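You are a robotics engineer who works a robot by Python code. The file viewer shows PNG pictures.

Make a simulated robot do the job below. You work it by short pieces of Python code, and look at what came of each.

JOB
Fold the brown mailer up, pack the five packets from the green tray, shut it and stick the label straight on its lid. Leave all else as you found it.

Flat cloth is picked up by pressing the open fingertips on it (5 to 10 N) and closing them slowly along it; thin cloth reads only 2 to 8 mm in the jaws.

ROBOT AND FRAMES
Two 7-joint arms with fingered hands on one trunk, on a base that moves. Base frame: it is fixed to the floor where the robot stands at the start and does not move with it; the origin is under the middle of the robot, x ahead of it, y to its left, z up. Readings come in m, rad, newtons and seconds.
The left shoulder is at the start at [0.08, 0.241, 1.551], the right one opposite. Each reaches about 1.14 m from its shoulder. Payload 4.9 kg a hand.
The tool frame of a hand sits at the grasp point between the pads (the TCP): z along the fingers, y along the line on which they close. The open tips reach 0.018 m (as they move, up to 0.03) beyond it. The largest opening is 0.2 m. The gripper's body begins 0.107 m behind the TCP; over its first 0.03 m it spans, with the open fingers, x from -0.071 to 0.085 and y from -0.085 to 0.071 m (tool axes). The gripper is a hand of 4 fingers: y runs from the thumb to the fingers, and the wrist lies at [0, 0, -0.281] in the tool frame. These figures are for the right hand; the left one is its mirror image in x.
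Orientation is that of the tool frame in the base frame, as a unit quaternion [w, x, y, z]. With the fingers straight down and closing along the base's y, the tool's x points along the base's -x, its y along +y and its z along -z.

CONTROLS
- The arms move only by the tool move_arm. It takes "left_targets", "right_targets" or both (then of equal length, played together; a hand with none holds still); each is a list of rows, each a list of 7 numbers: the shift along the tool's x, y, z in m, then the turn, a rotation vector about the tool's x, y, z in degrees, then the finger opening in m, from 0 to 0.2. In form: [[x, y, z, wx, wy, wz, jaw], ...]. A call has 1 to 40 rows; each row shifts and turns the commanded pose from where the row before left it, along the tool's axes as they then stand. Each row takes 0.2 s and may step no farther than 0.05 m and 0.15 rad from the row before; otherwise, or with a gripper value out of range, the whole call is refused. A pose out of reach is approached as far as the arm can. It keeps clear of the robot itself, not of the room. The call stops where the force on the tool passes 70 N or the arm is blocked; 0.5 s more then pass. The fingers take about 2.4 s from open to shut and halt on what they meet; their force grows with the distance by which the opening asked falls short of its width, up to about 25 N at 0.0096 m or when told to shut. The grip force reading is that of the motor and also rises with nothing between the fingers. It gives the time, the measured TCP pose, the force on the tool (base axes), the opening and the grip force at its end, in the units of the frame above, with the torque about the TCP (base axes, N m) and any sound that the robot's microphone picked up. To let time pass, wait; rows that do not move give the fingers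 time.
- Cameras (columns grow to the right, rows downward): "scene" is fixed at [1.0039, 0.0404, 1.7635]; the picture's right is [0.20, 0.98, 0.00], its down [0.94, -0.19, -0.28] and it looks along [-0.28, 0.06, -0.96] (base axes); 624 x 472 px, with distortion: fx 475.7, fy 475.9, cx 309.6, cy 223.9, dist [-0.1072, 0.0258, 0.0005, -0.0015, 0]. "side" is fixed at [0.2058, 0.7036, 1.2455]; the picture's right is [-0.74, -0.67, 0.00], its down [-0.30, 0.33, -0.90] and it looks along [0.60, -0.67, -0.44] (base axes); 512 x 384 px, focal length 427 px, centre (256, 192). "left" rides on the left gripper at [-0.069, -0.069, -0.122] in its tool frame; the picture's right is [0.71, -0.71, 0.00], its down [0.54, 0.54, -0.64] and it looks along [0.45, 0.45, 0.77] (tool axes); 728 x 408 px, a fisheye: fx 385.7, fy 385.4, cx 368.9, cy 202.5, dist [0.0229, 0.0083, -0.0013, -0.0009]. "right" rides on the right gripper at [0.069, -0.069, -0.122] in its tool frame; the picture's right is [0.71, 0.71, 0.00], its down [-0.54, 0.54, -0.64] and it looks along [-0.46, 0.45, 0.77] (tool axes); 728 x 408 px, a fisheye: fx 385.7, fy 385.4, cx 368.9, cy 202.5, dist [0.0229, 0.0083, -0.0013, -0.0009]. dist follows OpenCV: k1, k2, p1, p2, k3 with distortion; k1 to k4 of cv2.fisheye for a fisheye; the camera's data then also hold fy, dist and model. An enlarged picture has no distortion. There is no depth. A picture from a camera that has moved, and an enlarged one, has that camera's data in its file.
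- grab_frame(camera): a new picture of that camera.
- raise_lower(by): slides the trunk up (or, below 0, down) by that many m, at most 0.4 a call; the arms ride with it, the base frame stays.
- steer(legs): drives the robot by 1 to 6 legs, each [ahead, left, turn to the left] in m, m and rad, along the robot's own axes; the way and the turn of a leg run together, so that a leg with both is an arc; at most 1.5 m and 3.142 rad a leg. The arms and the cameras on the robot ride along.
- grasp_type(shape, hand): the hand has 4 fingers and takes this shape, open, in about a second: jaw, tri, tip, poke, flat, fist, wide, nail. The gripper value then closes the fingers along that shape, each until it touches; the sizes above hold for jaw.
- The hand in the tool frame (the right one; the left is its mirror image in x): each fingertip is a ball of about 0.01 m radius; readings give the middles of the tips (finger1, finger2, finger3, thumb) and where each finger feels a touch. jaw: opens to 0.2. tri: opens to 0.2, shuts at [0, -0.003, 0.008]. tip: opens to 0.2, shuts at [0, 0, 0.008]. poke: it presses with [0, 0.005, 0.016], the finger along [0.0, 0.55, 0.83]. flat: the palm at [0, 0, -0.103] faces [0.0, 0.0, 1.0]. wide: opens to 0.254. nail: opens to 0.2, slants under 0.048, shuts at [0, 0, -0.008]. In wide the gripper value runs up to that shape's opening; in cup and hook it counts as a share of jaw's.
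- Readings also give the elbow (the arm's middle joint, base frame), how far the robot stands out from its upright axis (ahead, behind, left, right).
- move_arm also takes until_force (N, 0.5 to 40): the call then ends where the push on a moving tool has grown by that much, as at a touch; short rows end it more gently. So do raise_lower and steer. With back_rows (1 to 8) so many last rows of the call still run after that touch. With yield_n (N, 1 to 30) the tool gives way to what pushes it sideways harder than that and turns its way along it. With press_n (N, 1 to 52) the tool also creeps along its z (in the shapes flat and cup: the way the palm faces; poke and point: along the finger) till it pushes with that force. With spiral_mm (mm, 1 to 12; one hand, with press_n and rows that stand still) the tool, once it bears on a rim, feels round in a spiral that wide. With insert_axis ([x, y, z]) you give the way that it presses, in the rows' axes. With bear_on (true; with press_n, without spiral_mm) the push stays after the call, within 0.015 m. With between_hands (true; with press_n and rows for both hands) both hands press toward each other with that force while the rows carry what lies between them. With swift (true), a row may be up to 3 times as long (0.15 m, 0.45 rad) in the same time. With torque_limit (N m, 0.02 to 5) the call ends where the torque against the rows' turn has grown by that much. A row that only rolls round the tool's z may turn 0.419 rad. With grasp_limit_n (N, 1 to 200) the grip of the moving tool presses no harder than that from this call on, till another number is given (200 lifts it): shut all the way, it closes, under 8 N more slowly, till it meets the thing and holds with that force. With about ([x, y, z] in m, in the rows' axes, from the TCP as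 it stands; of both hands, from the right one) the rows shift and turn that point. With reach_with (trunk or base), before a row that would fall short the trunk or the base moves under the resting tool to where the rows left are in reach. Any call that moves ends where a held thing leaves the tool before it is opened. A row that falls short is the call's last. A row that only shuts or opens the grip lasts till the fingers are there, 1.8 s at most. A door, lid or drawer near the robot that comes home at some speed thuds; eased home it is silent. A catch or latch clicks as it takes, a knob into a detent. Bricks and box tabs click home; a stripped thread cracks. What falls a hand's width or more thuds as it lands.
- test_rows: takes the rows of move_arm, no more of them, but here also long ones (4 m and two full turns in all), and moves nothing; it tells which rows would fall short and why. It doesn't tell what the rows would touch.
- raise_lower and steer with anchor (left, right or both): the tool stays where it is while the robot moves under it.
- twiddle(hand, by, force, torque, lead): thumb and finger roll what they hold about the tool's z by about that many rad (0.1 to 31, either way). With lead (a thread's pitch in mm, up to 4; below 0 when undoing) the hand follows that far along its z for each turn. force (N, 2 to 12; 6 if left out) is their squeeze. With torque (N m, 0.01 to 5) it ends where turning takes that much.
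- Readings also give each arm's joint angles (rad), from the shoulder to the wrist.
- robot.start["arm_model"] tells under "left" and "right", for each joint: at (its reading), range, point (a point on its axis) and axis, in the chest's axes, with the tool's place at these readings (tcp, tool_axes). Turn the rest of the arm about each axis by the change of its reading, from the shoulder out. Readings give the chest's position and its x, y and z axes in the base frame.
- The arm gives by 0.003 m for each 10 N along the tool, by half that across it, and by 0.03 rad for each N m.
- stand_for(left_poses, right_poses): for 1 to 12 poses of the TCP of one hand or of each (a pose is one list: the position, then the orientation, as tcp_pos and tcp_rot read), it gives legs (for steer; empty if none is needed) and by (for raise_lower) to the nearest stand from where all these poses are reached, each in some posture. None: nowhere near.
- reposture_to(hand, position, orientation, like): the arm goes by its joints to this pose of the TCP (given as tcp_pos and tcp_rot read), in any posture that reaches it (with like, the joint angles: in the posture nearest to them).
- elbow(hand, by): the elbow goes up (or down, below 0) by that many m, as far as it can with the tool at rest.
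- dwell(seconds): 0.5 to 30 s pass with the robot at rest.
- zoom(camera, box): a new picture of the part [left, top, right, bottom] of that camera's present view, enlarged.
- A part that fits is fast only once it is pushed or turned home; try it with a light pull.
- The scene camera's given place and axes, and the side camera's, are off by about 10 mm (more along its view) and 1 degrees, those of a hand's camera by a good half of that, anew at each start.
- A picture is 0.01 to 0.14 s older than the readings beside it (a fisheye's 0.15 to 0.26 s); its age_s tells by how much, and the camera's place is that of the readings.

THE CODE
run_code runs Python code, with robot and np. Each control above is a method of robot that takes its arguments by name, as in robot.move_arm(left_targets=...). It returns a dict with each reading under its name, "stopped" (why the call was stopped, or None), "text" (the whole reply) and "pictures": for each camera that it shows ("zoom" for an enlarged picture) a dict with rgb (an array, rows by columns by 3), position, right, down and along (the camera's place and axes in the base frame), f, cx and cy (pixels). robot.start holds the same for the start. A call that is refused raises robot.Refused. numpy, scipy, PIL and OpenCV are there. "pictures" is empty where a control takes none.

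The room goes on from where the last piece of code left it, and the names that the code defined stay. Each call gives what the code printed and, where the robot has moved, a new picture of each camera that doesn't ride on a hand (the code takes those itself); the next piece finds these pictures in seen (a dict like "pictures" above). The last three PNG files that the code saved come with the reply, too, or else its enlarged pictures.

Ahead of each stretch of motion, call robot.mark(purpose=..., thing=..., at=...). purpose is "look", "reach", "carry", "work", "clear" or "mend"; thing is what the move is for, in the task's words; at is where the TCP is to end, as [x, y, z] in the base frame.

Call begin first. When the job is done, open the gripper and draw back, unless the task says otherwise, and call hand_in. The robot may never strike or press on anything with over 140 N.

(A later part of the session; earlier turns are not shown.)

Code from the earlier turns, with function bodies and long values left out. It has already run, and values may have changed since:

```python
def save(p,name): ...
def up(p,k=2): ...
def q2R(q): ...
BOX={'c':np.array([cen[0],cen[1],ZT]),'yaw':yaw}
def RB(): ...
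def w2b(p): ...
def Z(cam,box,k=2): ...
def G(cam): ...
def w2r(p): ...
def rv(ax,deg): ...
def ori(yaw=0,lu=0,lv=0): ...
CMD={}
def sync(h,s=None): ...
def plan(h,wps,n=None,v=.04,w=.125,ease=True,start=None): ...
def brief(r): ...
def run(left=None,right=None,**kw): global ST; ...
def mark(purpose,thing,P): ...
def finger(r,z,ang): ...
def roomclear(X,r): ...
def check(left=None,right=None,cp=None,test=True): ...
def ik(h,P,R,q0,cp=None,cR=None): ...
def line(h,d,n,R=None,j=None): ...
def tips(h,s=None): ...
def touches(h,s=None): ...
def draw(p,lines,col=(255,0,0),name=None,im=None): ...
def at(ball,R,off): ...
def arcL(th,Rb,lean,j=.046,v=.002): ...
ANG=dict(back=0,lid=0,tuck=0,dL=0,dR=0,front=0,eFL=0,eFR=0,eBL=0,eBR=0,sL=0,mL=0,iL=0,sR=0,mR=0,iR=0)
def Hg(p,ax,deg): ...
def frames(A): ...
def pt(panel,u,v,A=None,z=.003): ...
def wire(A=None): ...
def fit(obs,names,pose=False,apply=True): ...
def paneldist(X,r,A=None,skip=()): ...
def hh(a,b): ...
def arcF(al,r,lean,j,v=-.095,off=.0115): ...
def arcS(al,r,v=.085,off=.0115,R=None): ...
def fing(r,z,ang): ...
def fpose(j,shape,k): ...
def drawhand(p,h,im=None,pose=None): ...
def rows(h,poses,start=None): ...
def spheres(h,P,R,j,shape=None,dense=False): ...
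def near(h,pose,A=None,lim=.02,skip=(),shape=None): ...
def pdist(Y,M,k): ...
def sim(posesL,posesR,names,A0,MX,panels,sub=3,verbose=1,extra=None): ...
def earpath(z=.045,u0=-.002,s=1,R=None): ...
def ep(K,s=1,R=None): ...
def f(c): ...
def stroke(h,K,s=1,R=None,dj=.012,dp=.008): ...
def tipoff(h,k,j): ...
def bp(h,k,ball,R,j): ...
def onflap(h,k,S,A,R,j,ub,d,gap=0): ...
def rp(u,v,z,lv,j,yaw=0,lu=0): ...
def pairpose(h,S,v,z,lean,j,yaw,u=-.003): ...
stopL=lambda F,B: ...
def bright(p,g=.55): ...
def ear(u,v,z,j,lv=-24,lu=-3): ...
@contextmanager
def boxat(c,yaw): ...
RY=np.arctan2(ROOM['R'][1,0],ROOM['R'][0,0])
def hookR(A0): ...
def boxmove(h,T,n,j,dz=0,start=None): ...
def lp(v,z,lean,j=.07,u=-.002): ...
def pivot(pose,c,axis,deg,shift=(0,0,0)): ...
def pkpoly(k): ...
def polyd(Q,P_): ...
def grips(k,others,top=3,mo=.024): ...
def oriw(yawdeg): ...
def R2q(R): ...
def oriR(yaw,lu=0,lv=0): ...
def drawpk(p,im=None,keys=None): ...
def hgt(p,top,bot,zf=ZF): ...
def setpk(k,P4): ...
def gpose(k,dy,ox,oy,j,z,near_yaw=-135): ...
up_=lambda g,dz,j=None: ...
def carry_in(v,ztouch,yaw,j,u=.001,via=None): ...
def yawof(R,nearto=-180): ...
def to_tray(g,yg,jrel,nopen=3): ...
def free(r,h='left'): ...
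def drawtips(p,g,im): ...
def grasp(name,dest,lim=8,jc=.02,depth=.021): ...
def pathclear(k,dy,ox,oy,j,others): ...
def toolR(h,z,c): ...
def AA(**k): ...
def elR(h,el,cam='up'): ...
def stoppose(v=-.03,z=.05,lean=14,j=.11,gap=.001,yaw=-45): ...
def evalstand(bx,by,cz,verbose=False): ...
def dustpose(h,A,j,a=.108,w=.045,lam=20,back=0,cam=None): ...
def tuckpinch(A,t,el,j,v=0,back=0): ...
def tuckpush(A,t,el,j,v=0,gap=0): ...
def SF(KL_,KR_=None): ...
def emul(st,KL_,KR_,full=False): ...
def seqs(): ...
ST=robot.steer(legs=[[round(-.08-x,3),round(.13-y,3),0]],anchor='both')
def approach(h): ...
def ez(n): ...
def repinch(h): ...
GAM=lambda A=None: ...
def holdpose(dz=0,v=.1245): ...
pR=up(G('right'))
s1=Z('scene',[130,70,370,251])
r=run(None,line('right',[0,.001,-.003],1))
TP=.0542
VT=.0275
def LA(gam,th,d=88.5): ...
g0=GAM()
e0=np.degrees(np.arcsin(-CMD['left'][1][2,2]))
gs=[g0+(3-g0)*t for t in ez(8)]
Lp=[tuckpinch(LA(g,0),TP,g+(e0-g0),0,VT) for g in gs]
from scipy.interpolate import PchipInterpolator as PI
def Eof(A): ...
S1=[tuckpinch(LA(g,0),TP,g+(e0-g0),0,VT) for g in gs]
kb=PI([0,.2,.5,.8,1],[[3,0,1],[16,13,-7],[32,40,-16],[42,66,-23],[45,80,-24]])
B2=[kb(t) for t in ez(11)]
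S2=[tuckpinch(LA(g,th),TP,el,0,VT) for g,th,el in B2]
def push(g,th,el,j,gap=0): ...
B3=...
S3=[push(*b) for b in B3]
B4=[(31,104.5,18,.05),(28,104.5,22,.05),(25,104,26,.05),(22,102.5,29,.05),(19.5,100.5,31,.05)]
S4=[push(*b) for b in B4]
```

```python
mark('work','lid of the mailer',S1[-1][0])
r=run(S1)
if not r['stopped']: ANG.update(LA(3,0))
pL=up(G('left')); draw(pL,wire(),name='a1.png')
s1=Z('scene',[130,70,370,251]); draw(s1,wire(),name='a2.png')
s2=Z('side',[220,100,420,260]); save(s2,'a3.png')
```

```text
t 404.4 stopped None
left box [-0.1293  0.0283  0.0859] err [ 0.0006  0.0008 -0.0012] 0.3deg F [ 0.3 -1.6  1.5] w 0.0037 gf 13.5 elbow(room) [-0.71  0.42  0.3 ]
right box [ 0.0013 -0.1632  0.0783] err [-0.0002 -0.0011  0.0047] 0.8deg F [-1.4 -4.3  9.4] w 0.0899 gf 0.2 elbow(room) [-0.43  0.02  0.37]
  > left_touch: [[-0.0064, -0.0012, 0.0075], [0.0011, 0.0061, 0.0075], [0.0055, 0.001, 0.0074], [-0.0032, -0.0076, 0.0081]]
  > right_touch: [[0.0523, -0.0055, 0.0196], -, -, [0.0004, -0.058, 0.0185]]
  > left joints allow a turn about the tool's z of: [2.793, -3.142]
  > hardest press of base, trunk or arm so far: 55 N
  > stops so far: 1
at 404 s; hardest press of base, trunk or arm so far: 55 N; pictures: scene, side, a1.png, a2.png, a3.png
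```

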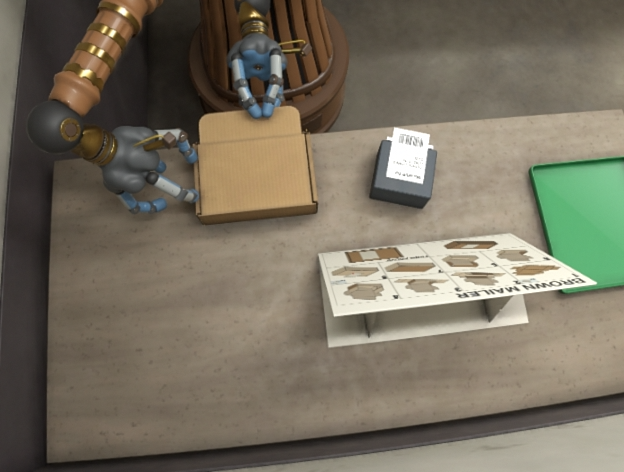

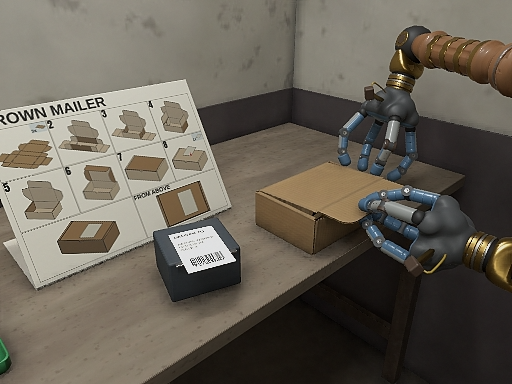

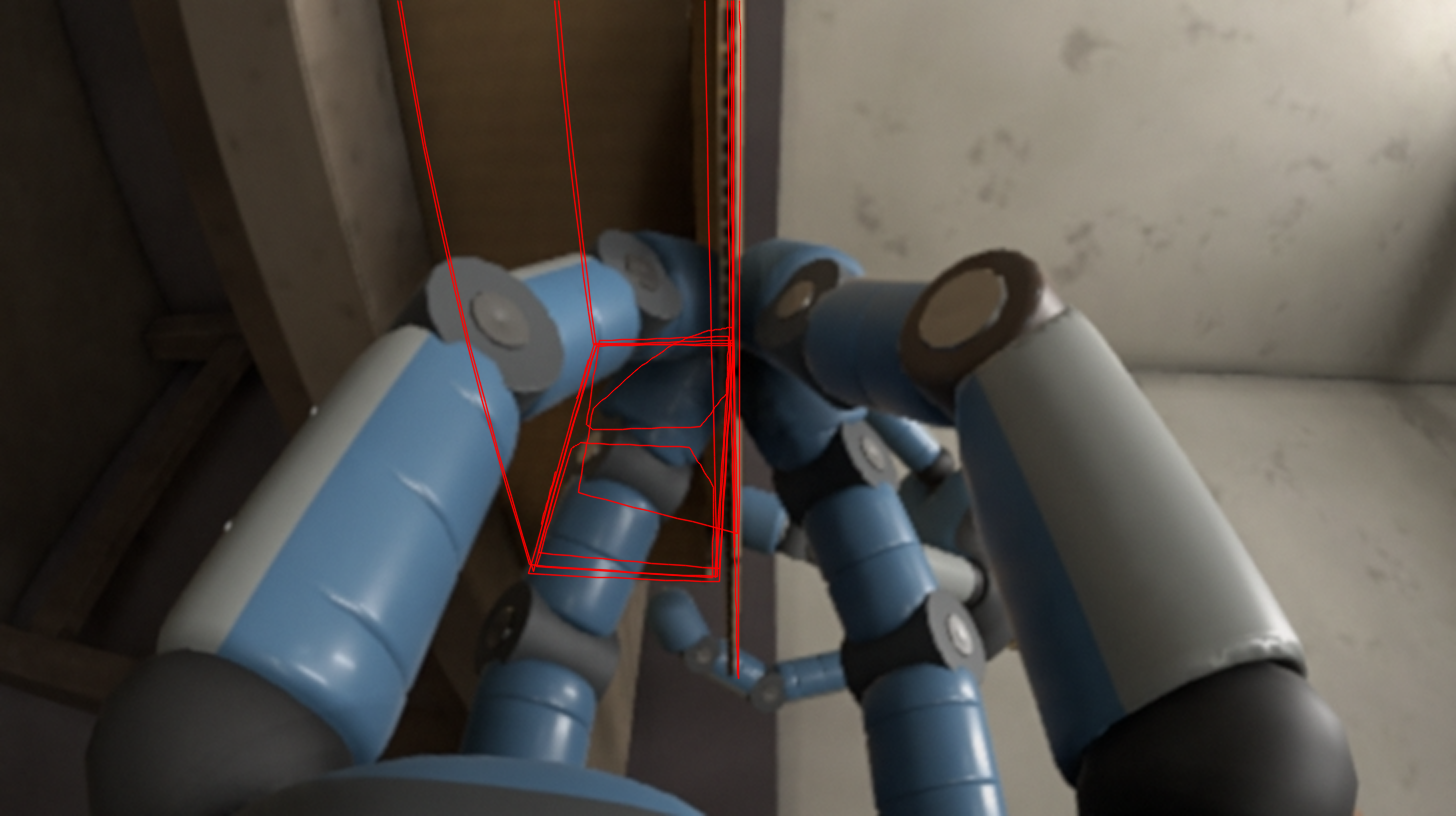

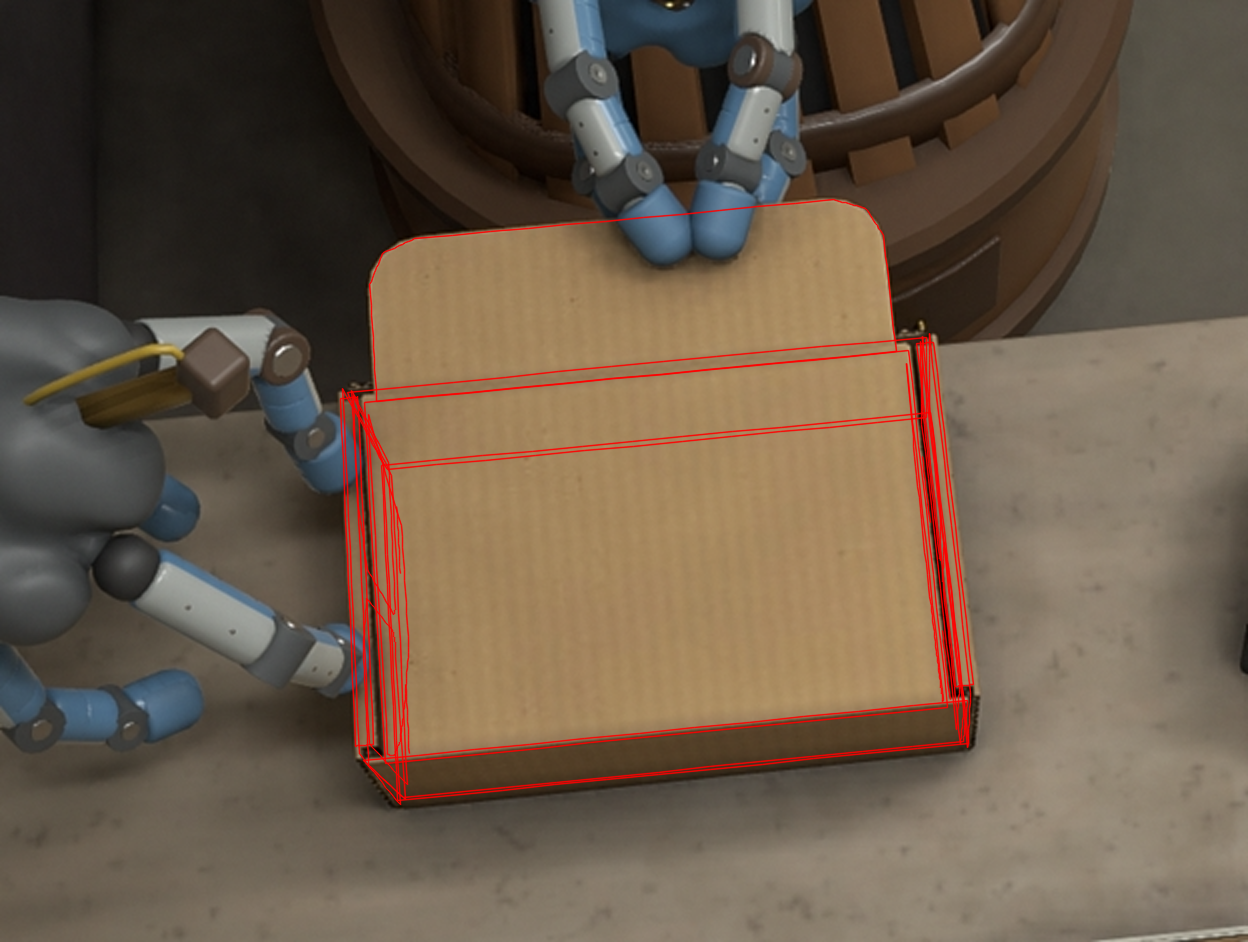

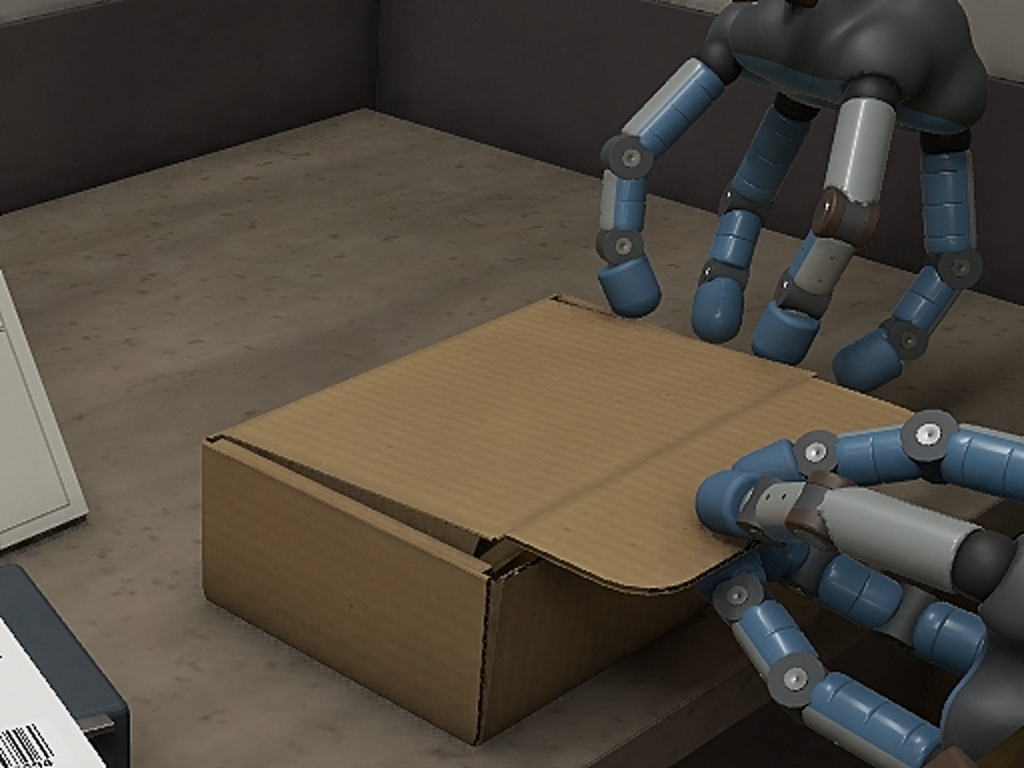

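```python
mark('work','tuck of the lid',S2[-1][0])
r=run(S2[:6])
if not r['stopped']: ANG.update(LA(B2[5][0],B2[5][1]))
pL=up(G('left')); draw(pL,wire(),name='a1.png')
s1=Z('scene',[130,70,370,251]); draw(s1,wire(),name='a2.png')
s2=Z('side',[220,100,420,260]); draw(s2,wire(),name='a3.png')
```

```text
t 406.1 stopped None
left box [-0.1039  0.0285  0.1467] err [-0.0011  0.0011 -0.0015] 0.6deg F [-3.1  1.6 -0.4] w 0.0041 gf 14.1 elbow(room) [-0.66  0.39  0.31]
right box [ 0.0016 -0.1631  0.0784] err [ 0.0001 -0.0011  0.0048] 0.8deg F [ 0.4 -2.3  9.1] w 0.0879 gf 0.0 elbow(room) [-0.43  0.02  0.37]
  > left_touch: [[-0.0085, -0.0018, 0.0132], -, [0.0069, 0.0008, 0.0059], [-0.0032, -0.0079, 0.0084]]
  > right_touch: [[0.0556, -0.0047, 0.0201], -, -, [0.0001, -0.0584, 0.0192]]
  > left joints allow a turn about the tool's z of: [2.967, -2.967]
  > hardest press of base, trunk or arm so far: 55 N
  > stops so far: 1
at 406 s; hardest press of base, trunk or arm so far: 55 N; pictures: scene, side, a1.png, a2.png, a3.png
```

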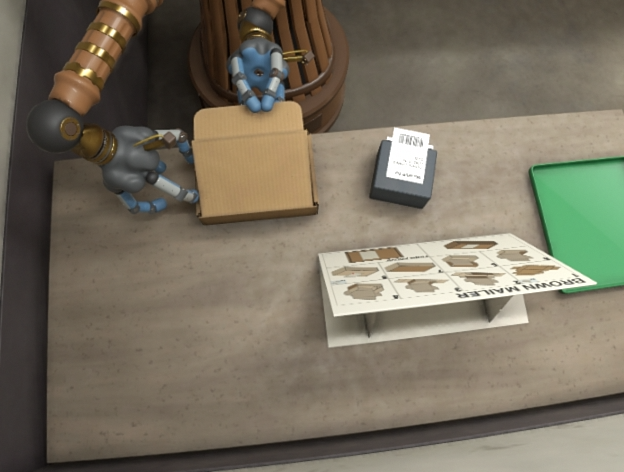

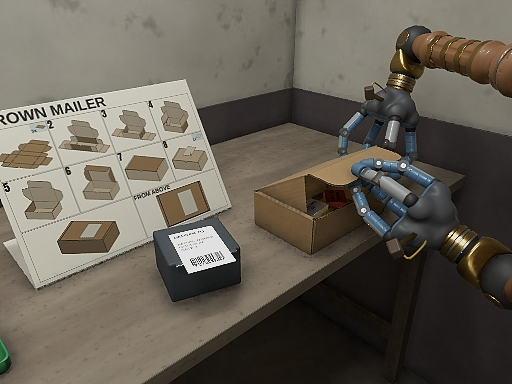

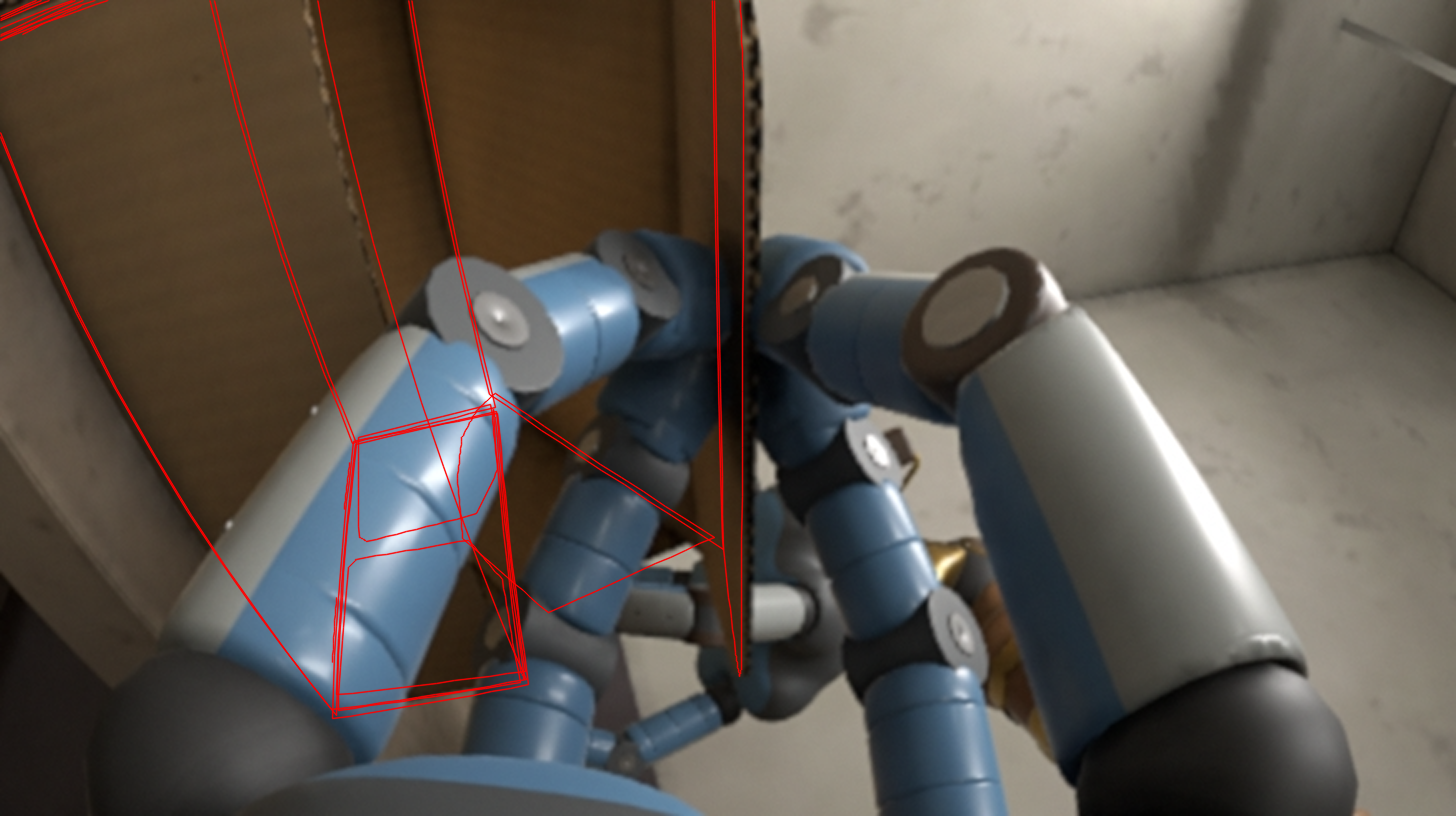

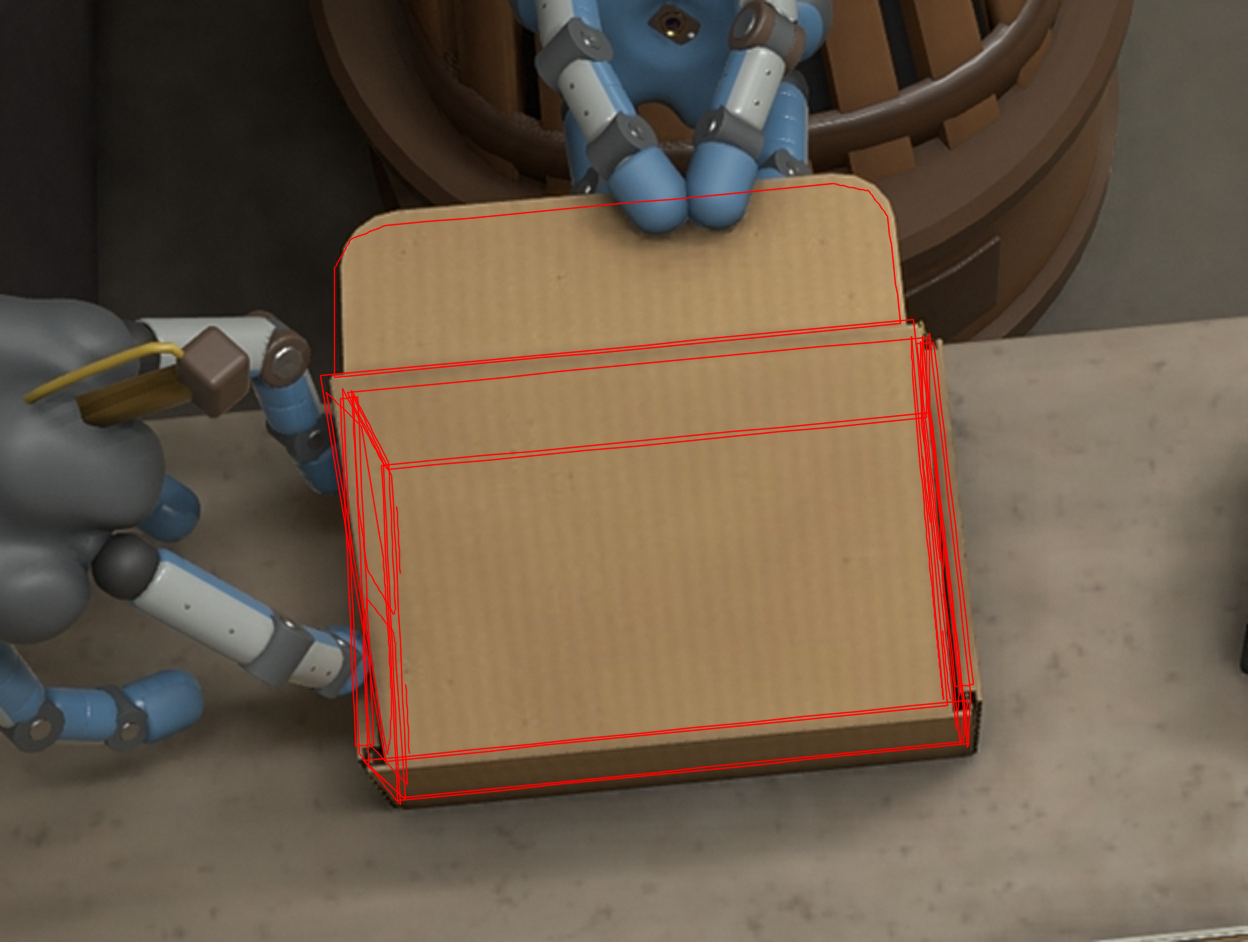

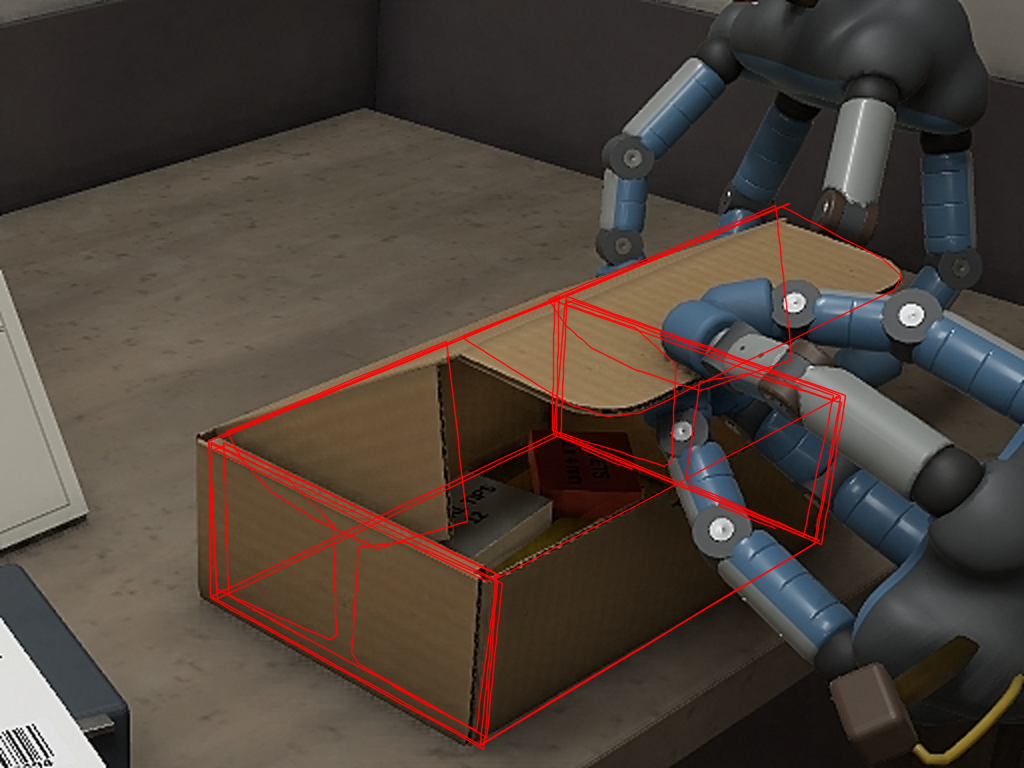

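```python
r=run(None,line('right',[0,.0007,-.003],1))
s1=Z('scene',[130,70,370,251]); s2=Z('side',[220,100,420,260]); pL=up(G('left'))
obs=[(s1,'lid',.301,-.11,330,378),(s1,'lid',.301,.11,918,324),(s1,'base',.078,-.122,398,807),(s1,'base',.078,.122,976,753),(s1,'lid',.151,-.11,385,766),(s1,'lid',.151,.11,953,713),(s1,'tuck',.37,-.086,392,212),(s1,'tuck',.37,.086,843,174),
(s2,'lid',.301,.11,441,364),(s2,'dL',.271,.176,448,541),(s2,'base',-.0775,.1225,467,744),(s2,'base',.0775,.1225,199,596),(s2,'front',-.151,.118,486,578),(s2,'tuck',.37,.086,632,411)]
fit(obs,['back','lid','tuck'],pose=True)
print(w2r(BOX['c']),np.degrees(BOX['yaw']-RY), 'gamma',GAM())
def pinchloc():
    P=np.array(ST['left_tcp_pos']); R=q2R(ST['left_tcp_rot']); Mi=np.linalg.inv(frames(ANG)['tuck'])
    return np.round([(Mi@np.r_[w2b(P+R@np.array(t)),1])[:3]-[.301,0,0] for t in ST['left_fingertips']],4)
print(pinchloc())
draw(pL,wire(),name='a1.png'); draw(s1,wire(),name='a2.png'); draw(s2,wire(),name='a3.png')
```

```text
t 406.8 stopped None
left box [-0.1039  0.0285  0.147 ] err [-0.0011  0.0011 -0.0012] 0.6deg F [-1.9  2.   0.4] w 0.004 gf 14.3 elbow(room) [-0.66  0.39  0.31]
right box [ 0.0018 -0.1626  0.0763] err [ 0.0004 -0.0013  0.0057] 1.1deg F [-0.5 -4.5 13.7] w 0.0916 gf 6.4 elbow(room) [-0.43  0.01  0.37]
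  > left_touch: [[-0.0084, -0.0014, 0.0129], -, [0.0069, 0.0014, 0.0072], [-0.0034, -0.0086, 0.0079]]
  > right_touch: [[0.0539, -0.0057, 0.0191], -, -, [0.0004, -0.0585, 0.0179]]
  > right joints allow a turn about the tool's z of: [3.316, -3.665]
  > hardest press of base, trunk or arm so far: 55 N
  > stops so far: 1
{'back': np.float64(83.7), 'lid': np.float64(65.4), 'tuck': np.float64(33.0)} pose [ 1.8  2.2 -0.8] res [ 3. -0.  3.  5. -2. -2.  1.  1.  3.  0. -1.  4.  1.  0. -0.  2.  7. -2.  3. -3. -0.  5. -2. -1. -2.  0.  6. -1.]
[-0.0441  0.1304  0.    ] -0.8205972757840172 gamma 30.859347137538393
[[ 0.0515  0.0322  0.012 ]
 [ 0.0511  0.0183  0.0117]
 [ 0.0564  0.0178 -0.0068]
 [ 0.0571  0.0328 -0.0059]]
at 407 s; hardest press of base, trunk or arm so far: 55 N; pictures: scene, side, a1.png, a2.png, a3.png
```

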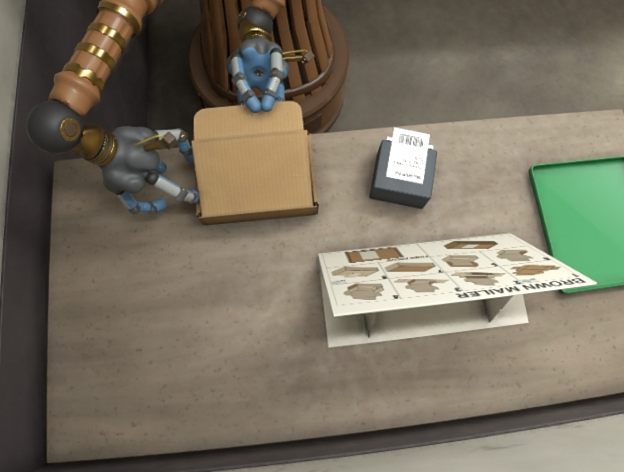

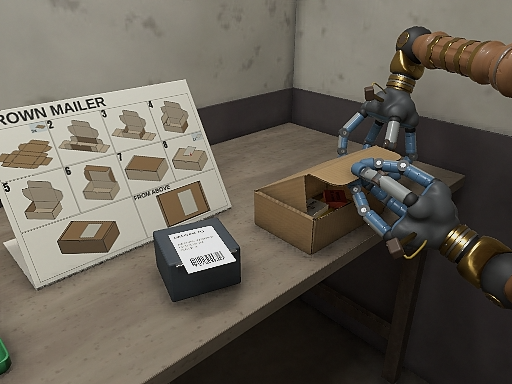

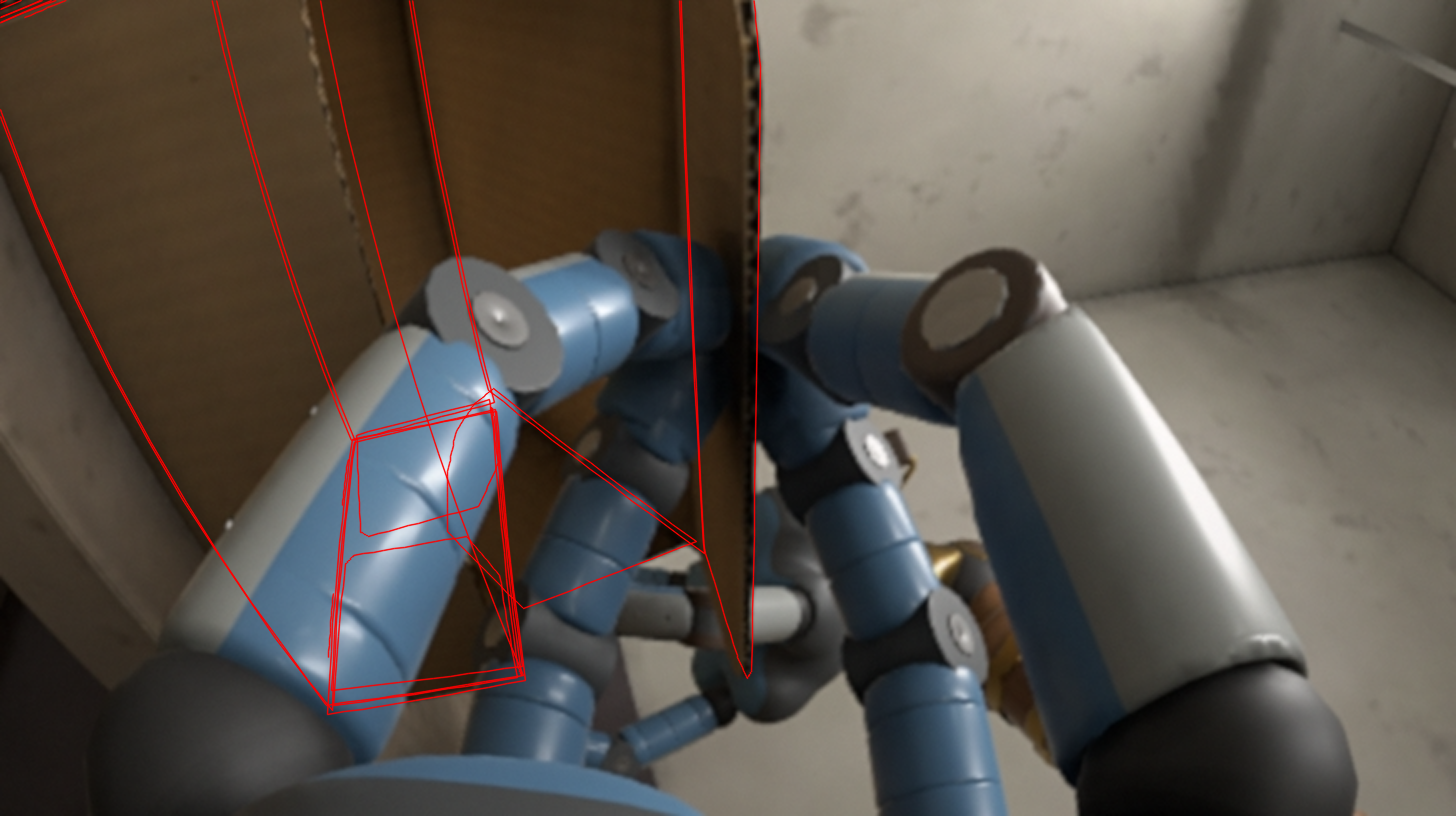

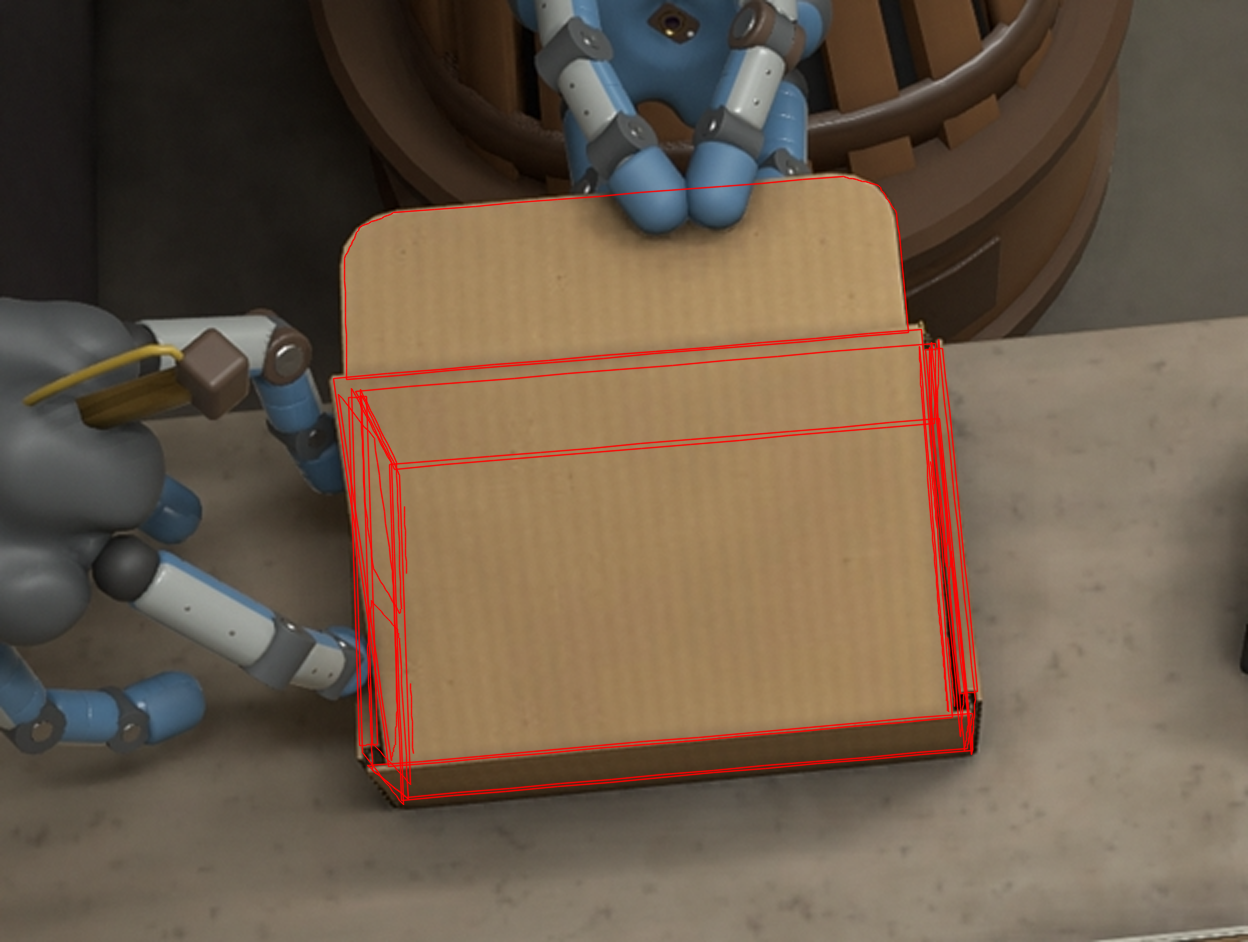

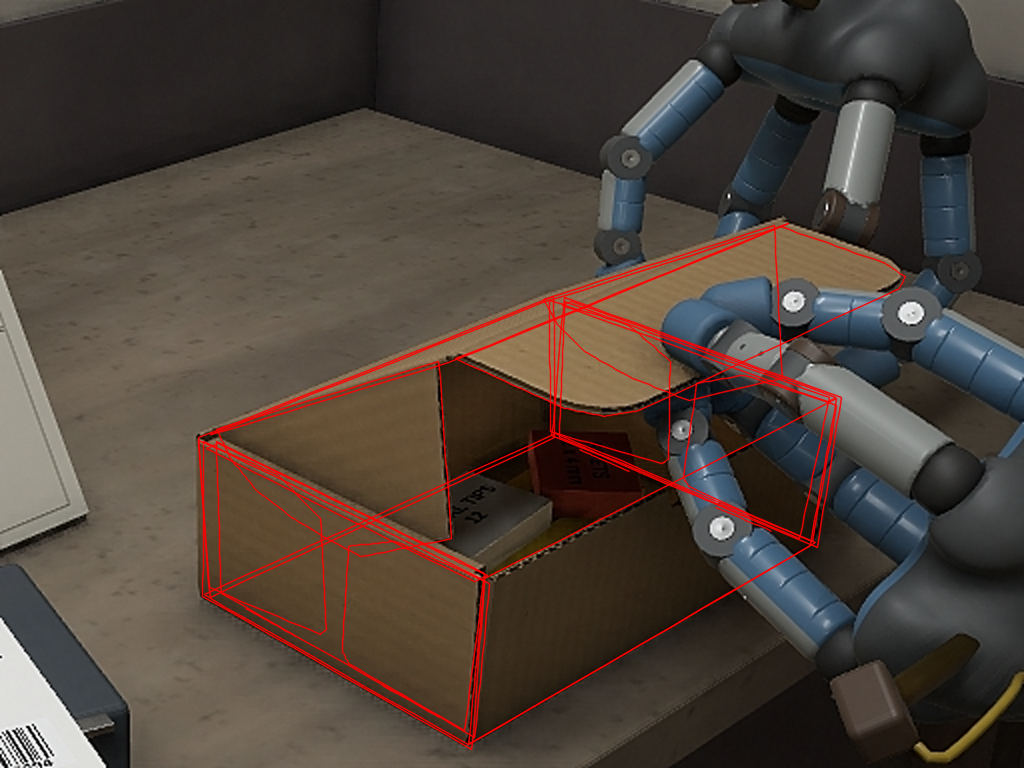

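```python
VT=.0253; TP=.054; ANG['back']=83.5
B2=[(35,42,-19.5),(38.5,51,-21.5),(41,59,-23),(43,66,-24),(44.3,72,-24.5),(45,77,-24.5),(45.3,81,-24)]
S2=[tuckpinch(LA(g,th),TP,el,0,VT) for g,th,el in B2]
print(np.round(w2b(CMD['left'][0]),4),[np.round(w2b(p[0]),4) for p in S2[:2]])
check(S2,None)
r=run(S2)
if not r['stopped']: ANG.update(LA(B2[-1][0],B2[-1][1]))
print(pinchloc())
pL=up(G('left')); draw(pL,wire(),name='a1.png')
s1=Z('scene',[130,70,370,251]); draw(s1,wire(),name='a2.png')
s2=Z('side',[220,100,420,260]); draw(s2,wire(),name='a3.png')
```

```text
[-0.1046  0.0237  0.1482] [array([-0.0995,  0.0253,  0.1528]), array([-0.0931,  0.0253,  0.1548])]
rows 7 {('right', 'table'): (0.037, 6), 'hands': (0.109, 5)}
  q end {'left': array([-0.77,  0.17, -0.  ,  0.75, -2.51, -1.24,  0.25]), 'right': array([ 0.22,  0.36,  0.04,  1.26,  0.4 , -1.67,  0.67])}
  test: every row is in reach
left fingertips at the last pose, as now bent (base frame): [[0.573, 0.06, 0.921], [0.571, 0.046, 0.922], [0.564, 0.046, 0.939], [0.566, 0.063, 0.938]]
t 407.7 stopped stopped in row 3 (right hand): the held thing left the tool; the commanded pose is now the measured one
left box [-0.1009  0.0262  0.1493] err [0. 0. 0.] 0.0deg F [-0.8  1.2 -0.3] w 0.0045 gf 14.0 elbow(room) [-0.67  0.39  0.3 ]
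right box [ 0.0019 -0.1649  0.0765] err [-0.0001 -0.0012  0.0059] 1.5deg F [ 0.6 -2.8  2.8] w 0.0864 gf 0.0 elbow(room) [-0.42  0.01  0.37]
  > left_touch: [-, -, [0.0065, 0.0015, 0.006], [-0.003, -0.0077, 0.007]]
  > right_touch: [[0.0521, -0.0042, 0.0193], -, -, [0.0028, -0.0568, 0.019]]
  > left joints allow a turn about the tool's z of: [2.967, -2.793]
  > hardest press of base, trunk or arm so far: 55 N
  > stops so far: 1
  > stopped in row 3 (right hand): the held thing left the tool; the commanded pose is now the measured one
[[ 0.0469  0.0328  0.009 ]
 [ 0.0467  0.0196  0.01  ]
 [ 0.0512  0.0189 -0.0075]
 [ 0.052   0.0345 -0.007 ]]
at 408 s; hardest press of base, trunk or arm so far: 55 N; pictures: scene, side, a1.png, a2.png, a3.png
```

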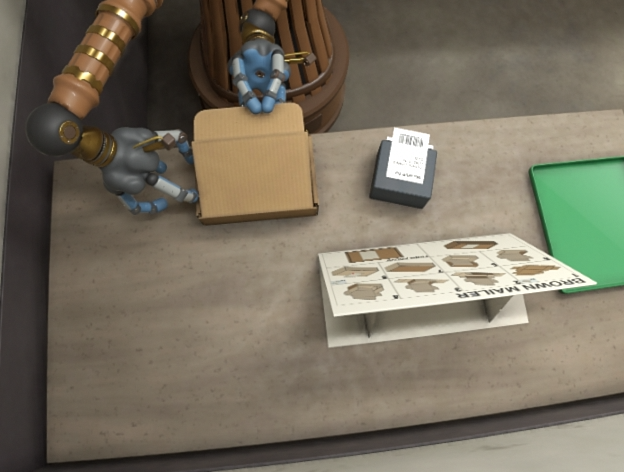

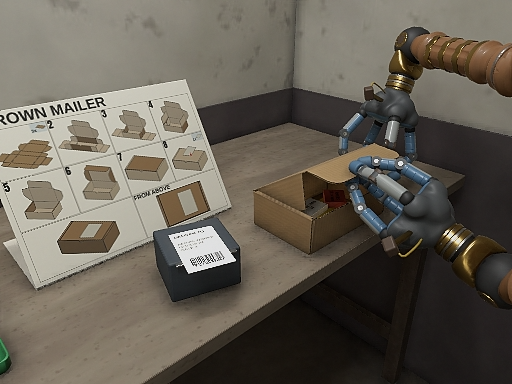

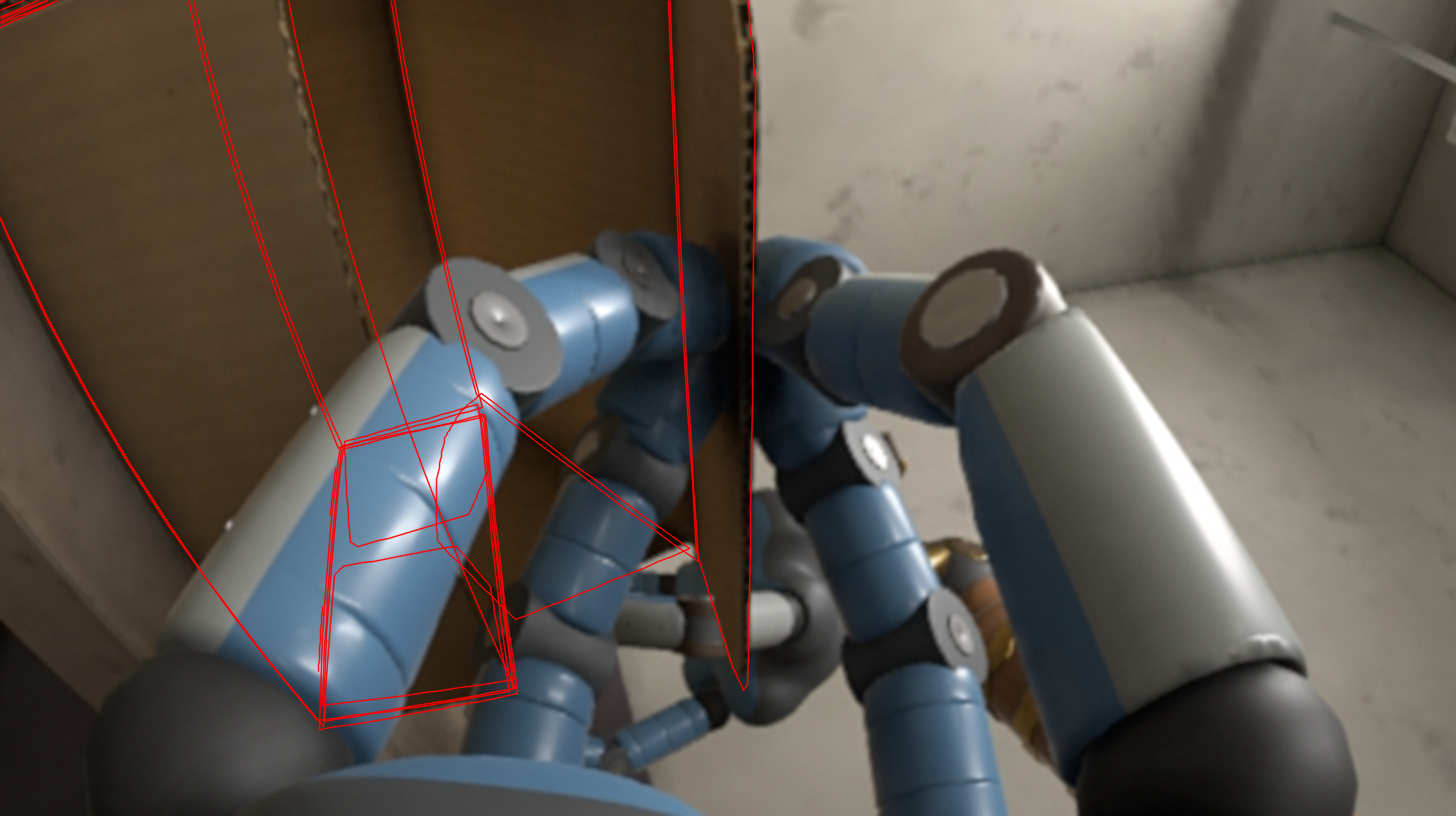

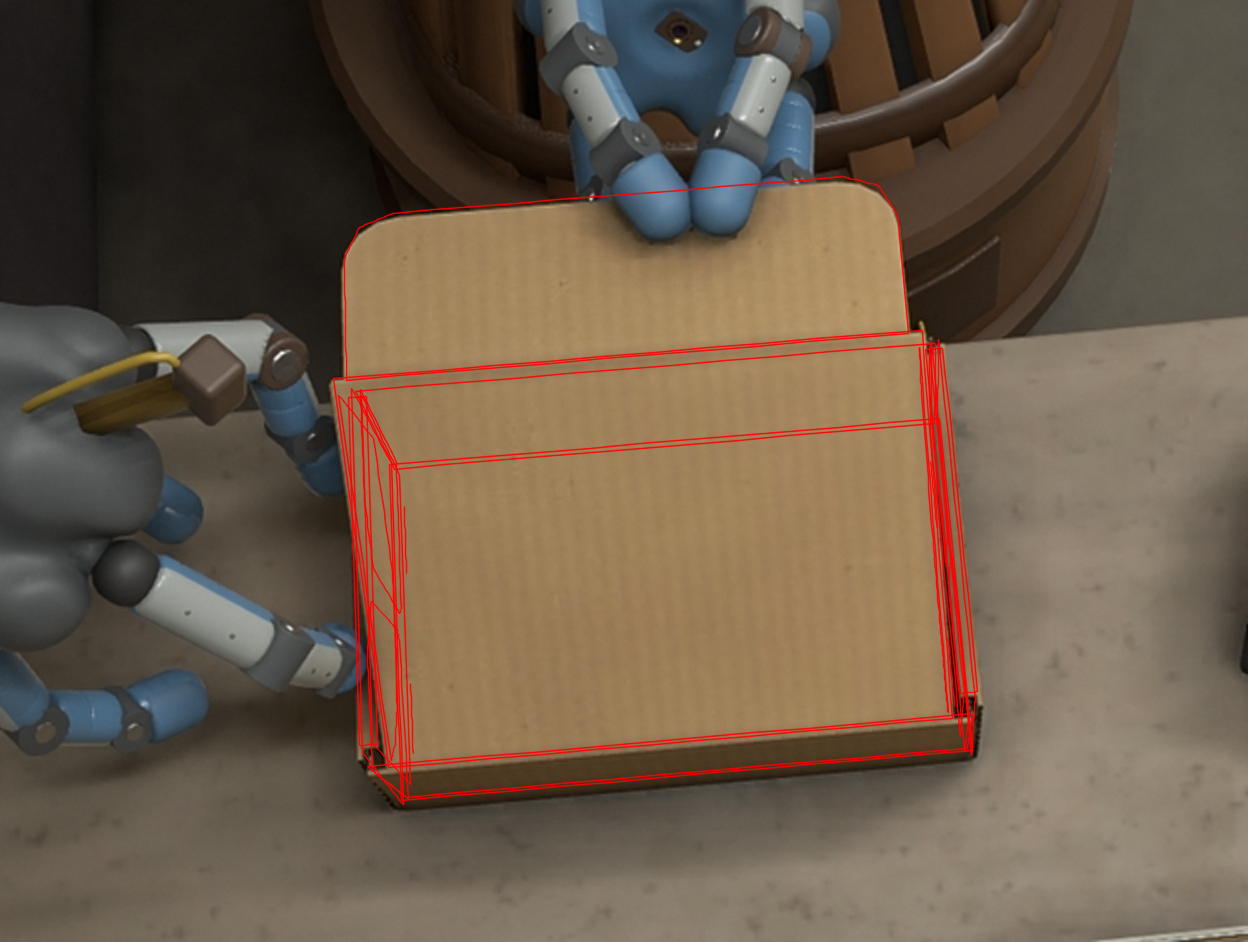

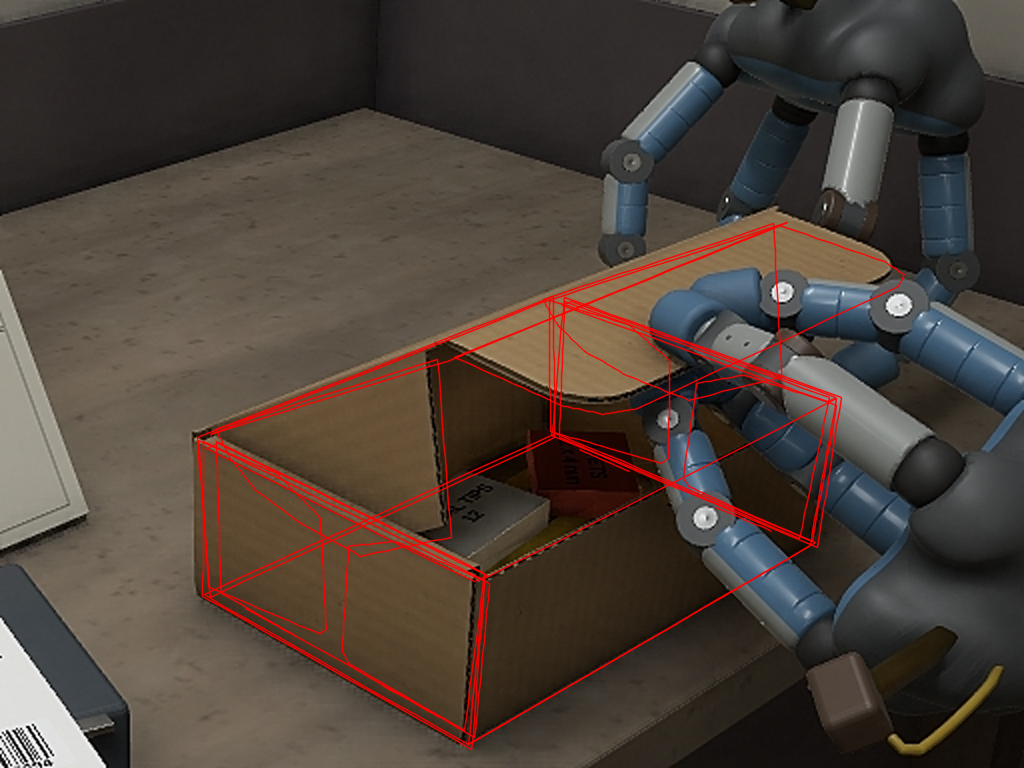

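```python
sync('right'); mark('work','right wall of the mailer',CMD['right'][0]-[0,0,.003])
r=run(None,line('right',[0,.0005,-.003],1))
print('right tips',np.round([w2b(np.array(r['right_tcp_pos'])+q2R(r['right_tcp_rot'])@np.array(t)) for t in r['right_fingertips']],4))
s1=Z('scene',[130,70,370,251]); s2=Z('side',[220,100,420,260]); pR=up(G('right'))
save(s1,'a2.png'); save(s2,'a3.png'); draw(pR,wire(),name='a1.png')
```

```text
t 408.4 stopped None
left box [-0.101   0.0261  0.1493] err [-0.0001  0.      0.    ] 0.1deg F [-0.4  3.2 -0.1] w 0.0045 gf 13.5 elbow(room) [-0.66  0.39  0.31]
right box [ 0.0024 -0.1654  0.0758] err [ 0.0003 -0.001   0.0023] 0.6deg F [ 1.1 -5.   8.6] w 0.0895 gf 0.0 elbow(room) [-0.42  0.01  0.37]
  > left_touch: [-, -, [0.0074, 0.0013, 0.0052], [-0.0033, -0.0075, 0.007]]
  > right_touch: [[0.0527, -0.0041, 0.0194], -, -, [0.0032, -0.0585, 0.0193]]
  > right joints allow a turn about the tool's z of: [3.316, -3.665]
  > hardest press of base, trunk or arm so far: 55 N
  > stops so far: 1
right tips [[ 0.0399 -0.1271  0.0851]
 [ 0.04   -0.1971  0.0524]
 [-0.0363 -0.1966  0.052 ]
 [-0.0361 -0.1264  0.0861]]
at 408 s; hardest press of base, trunk or arm so far: 55 N; pictures: scene, side, a2.png, a3.png, a1.png
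```

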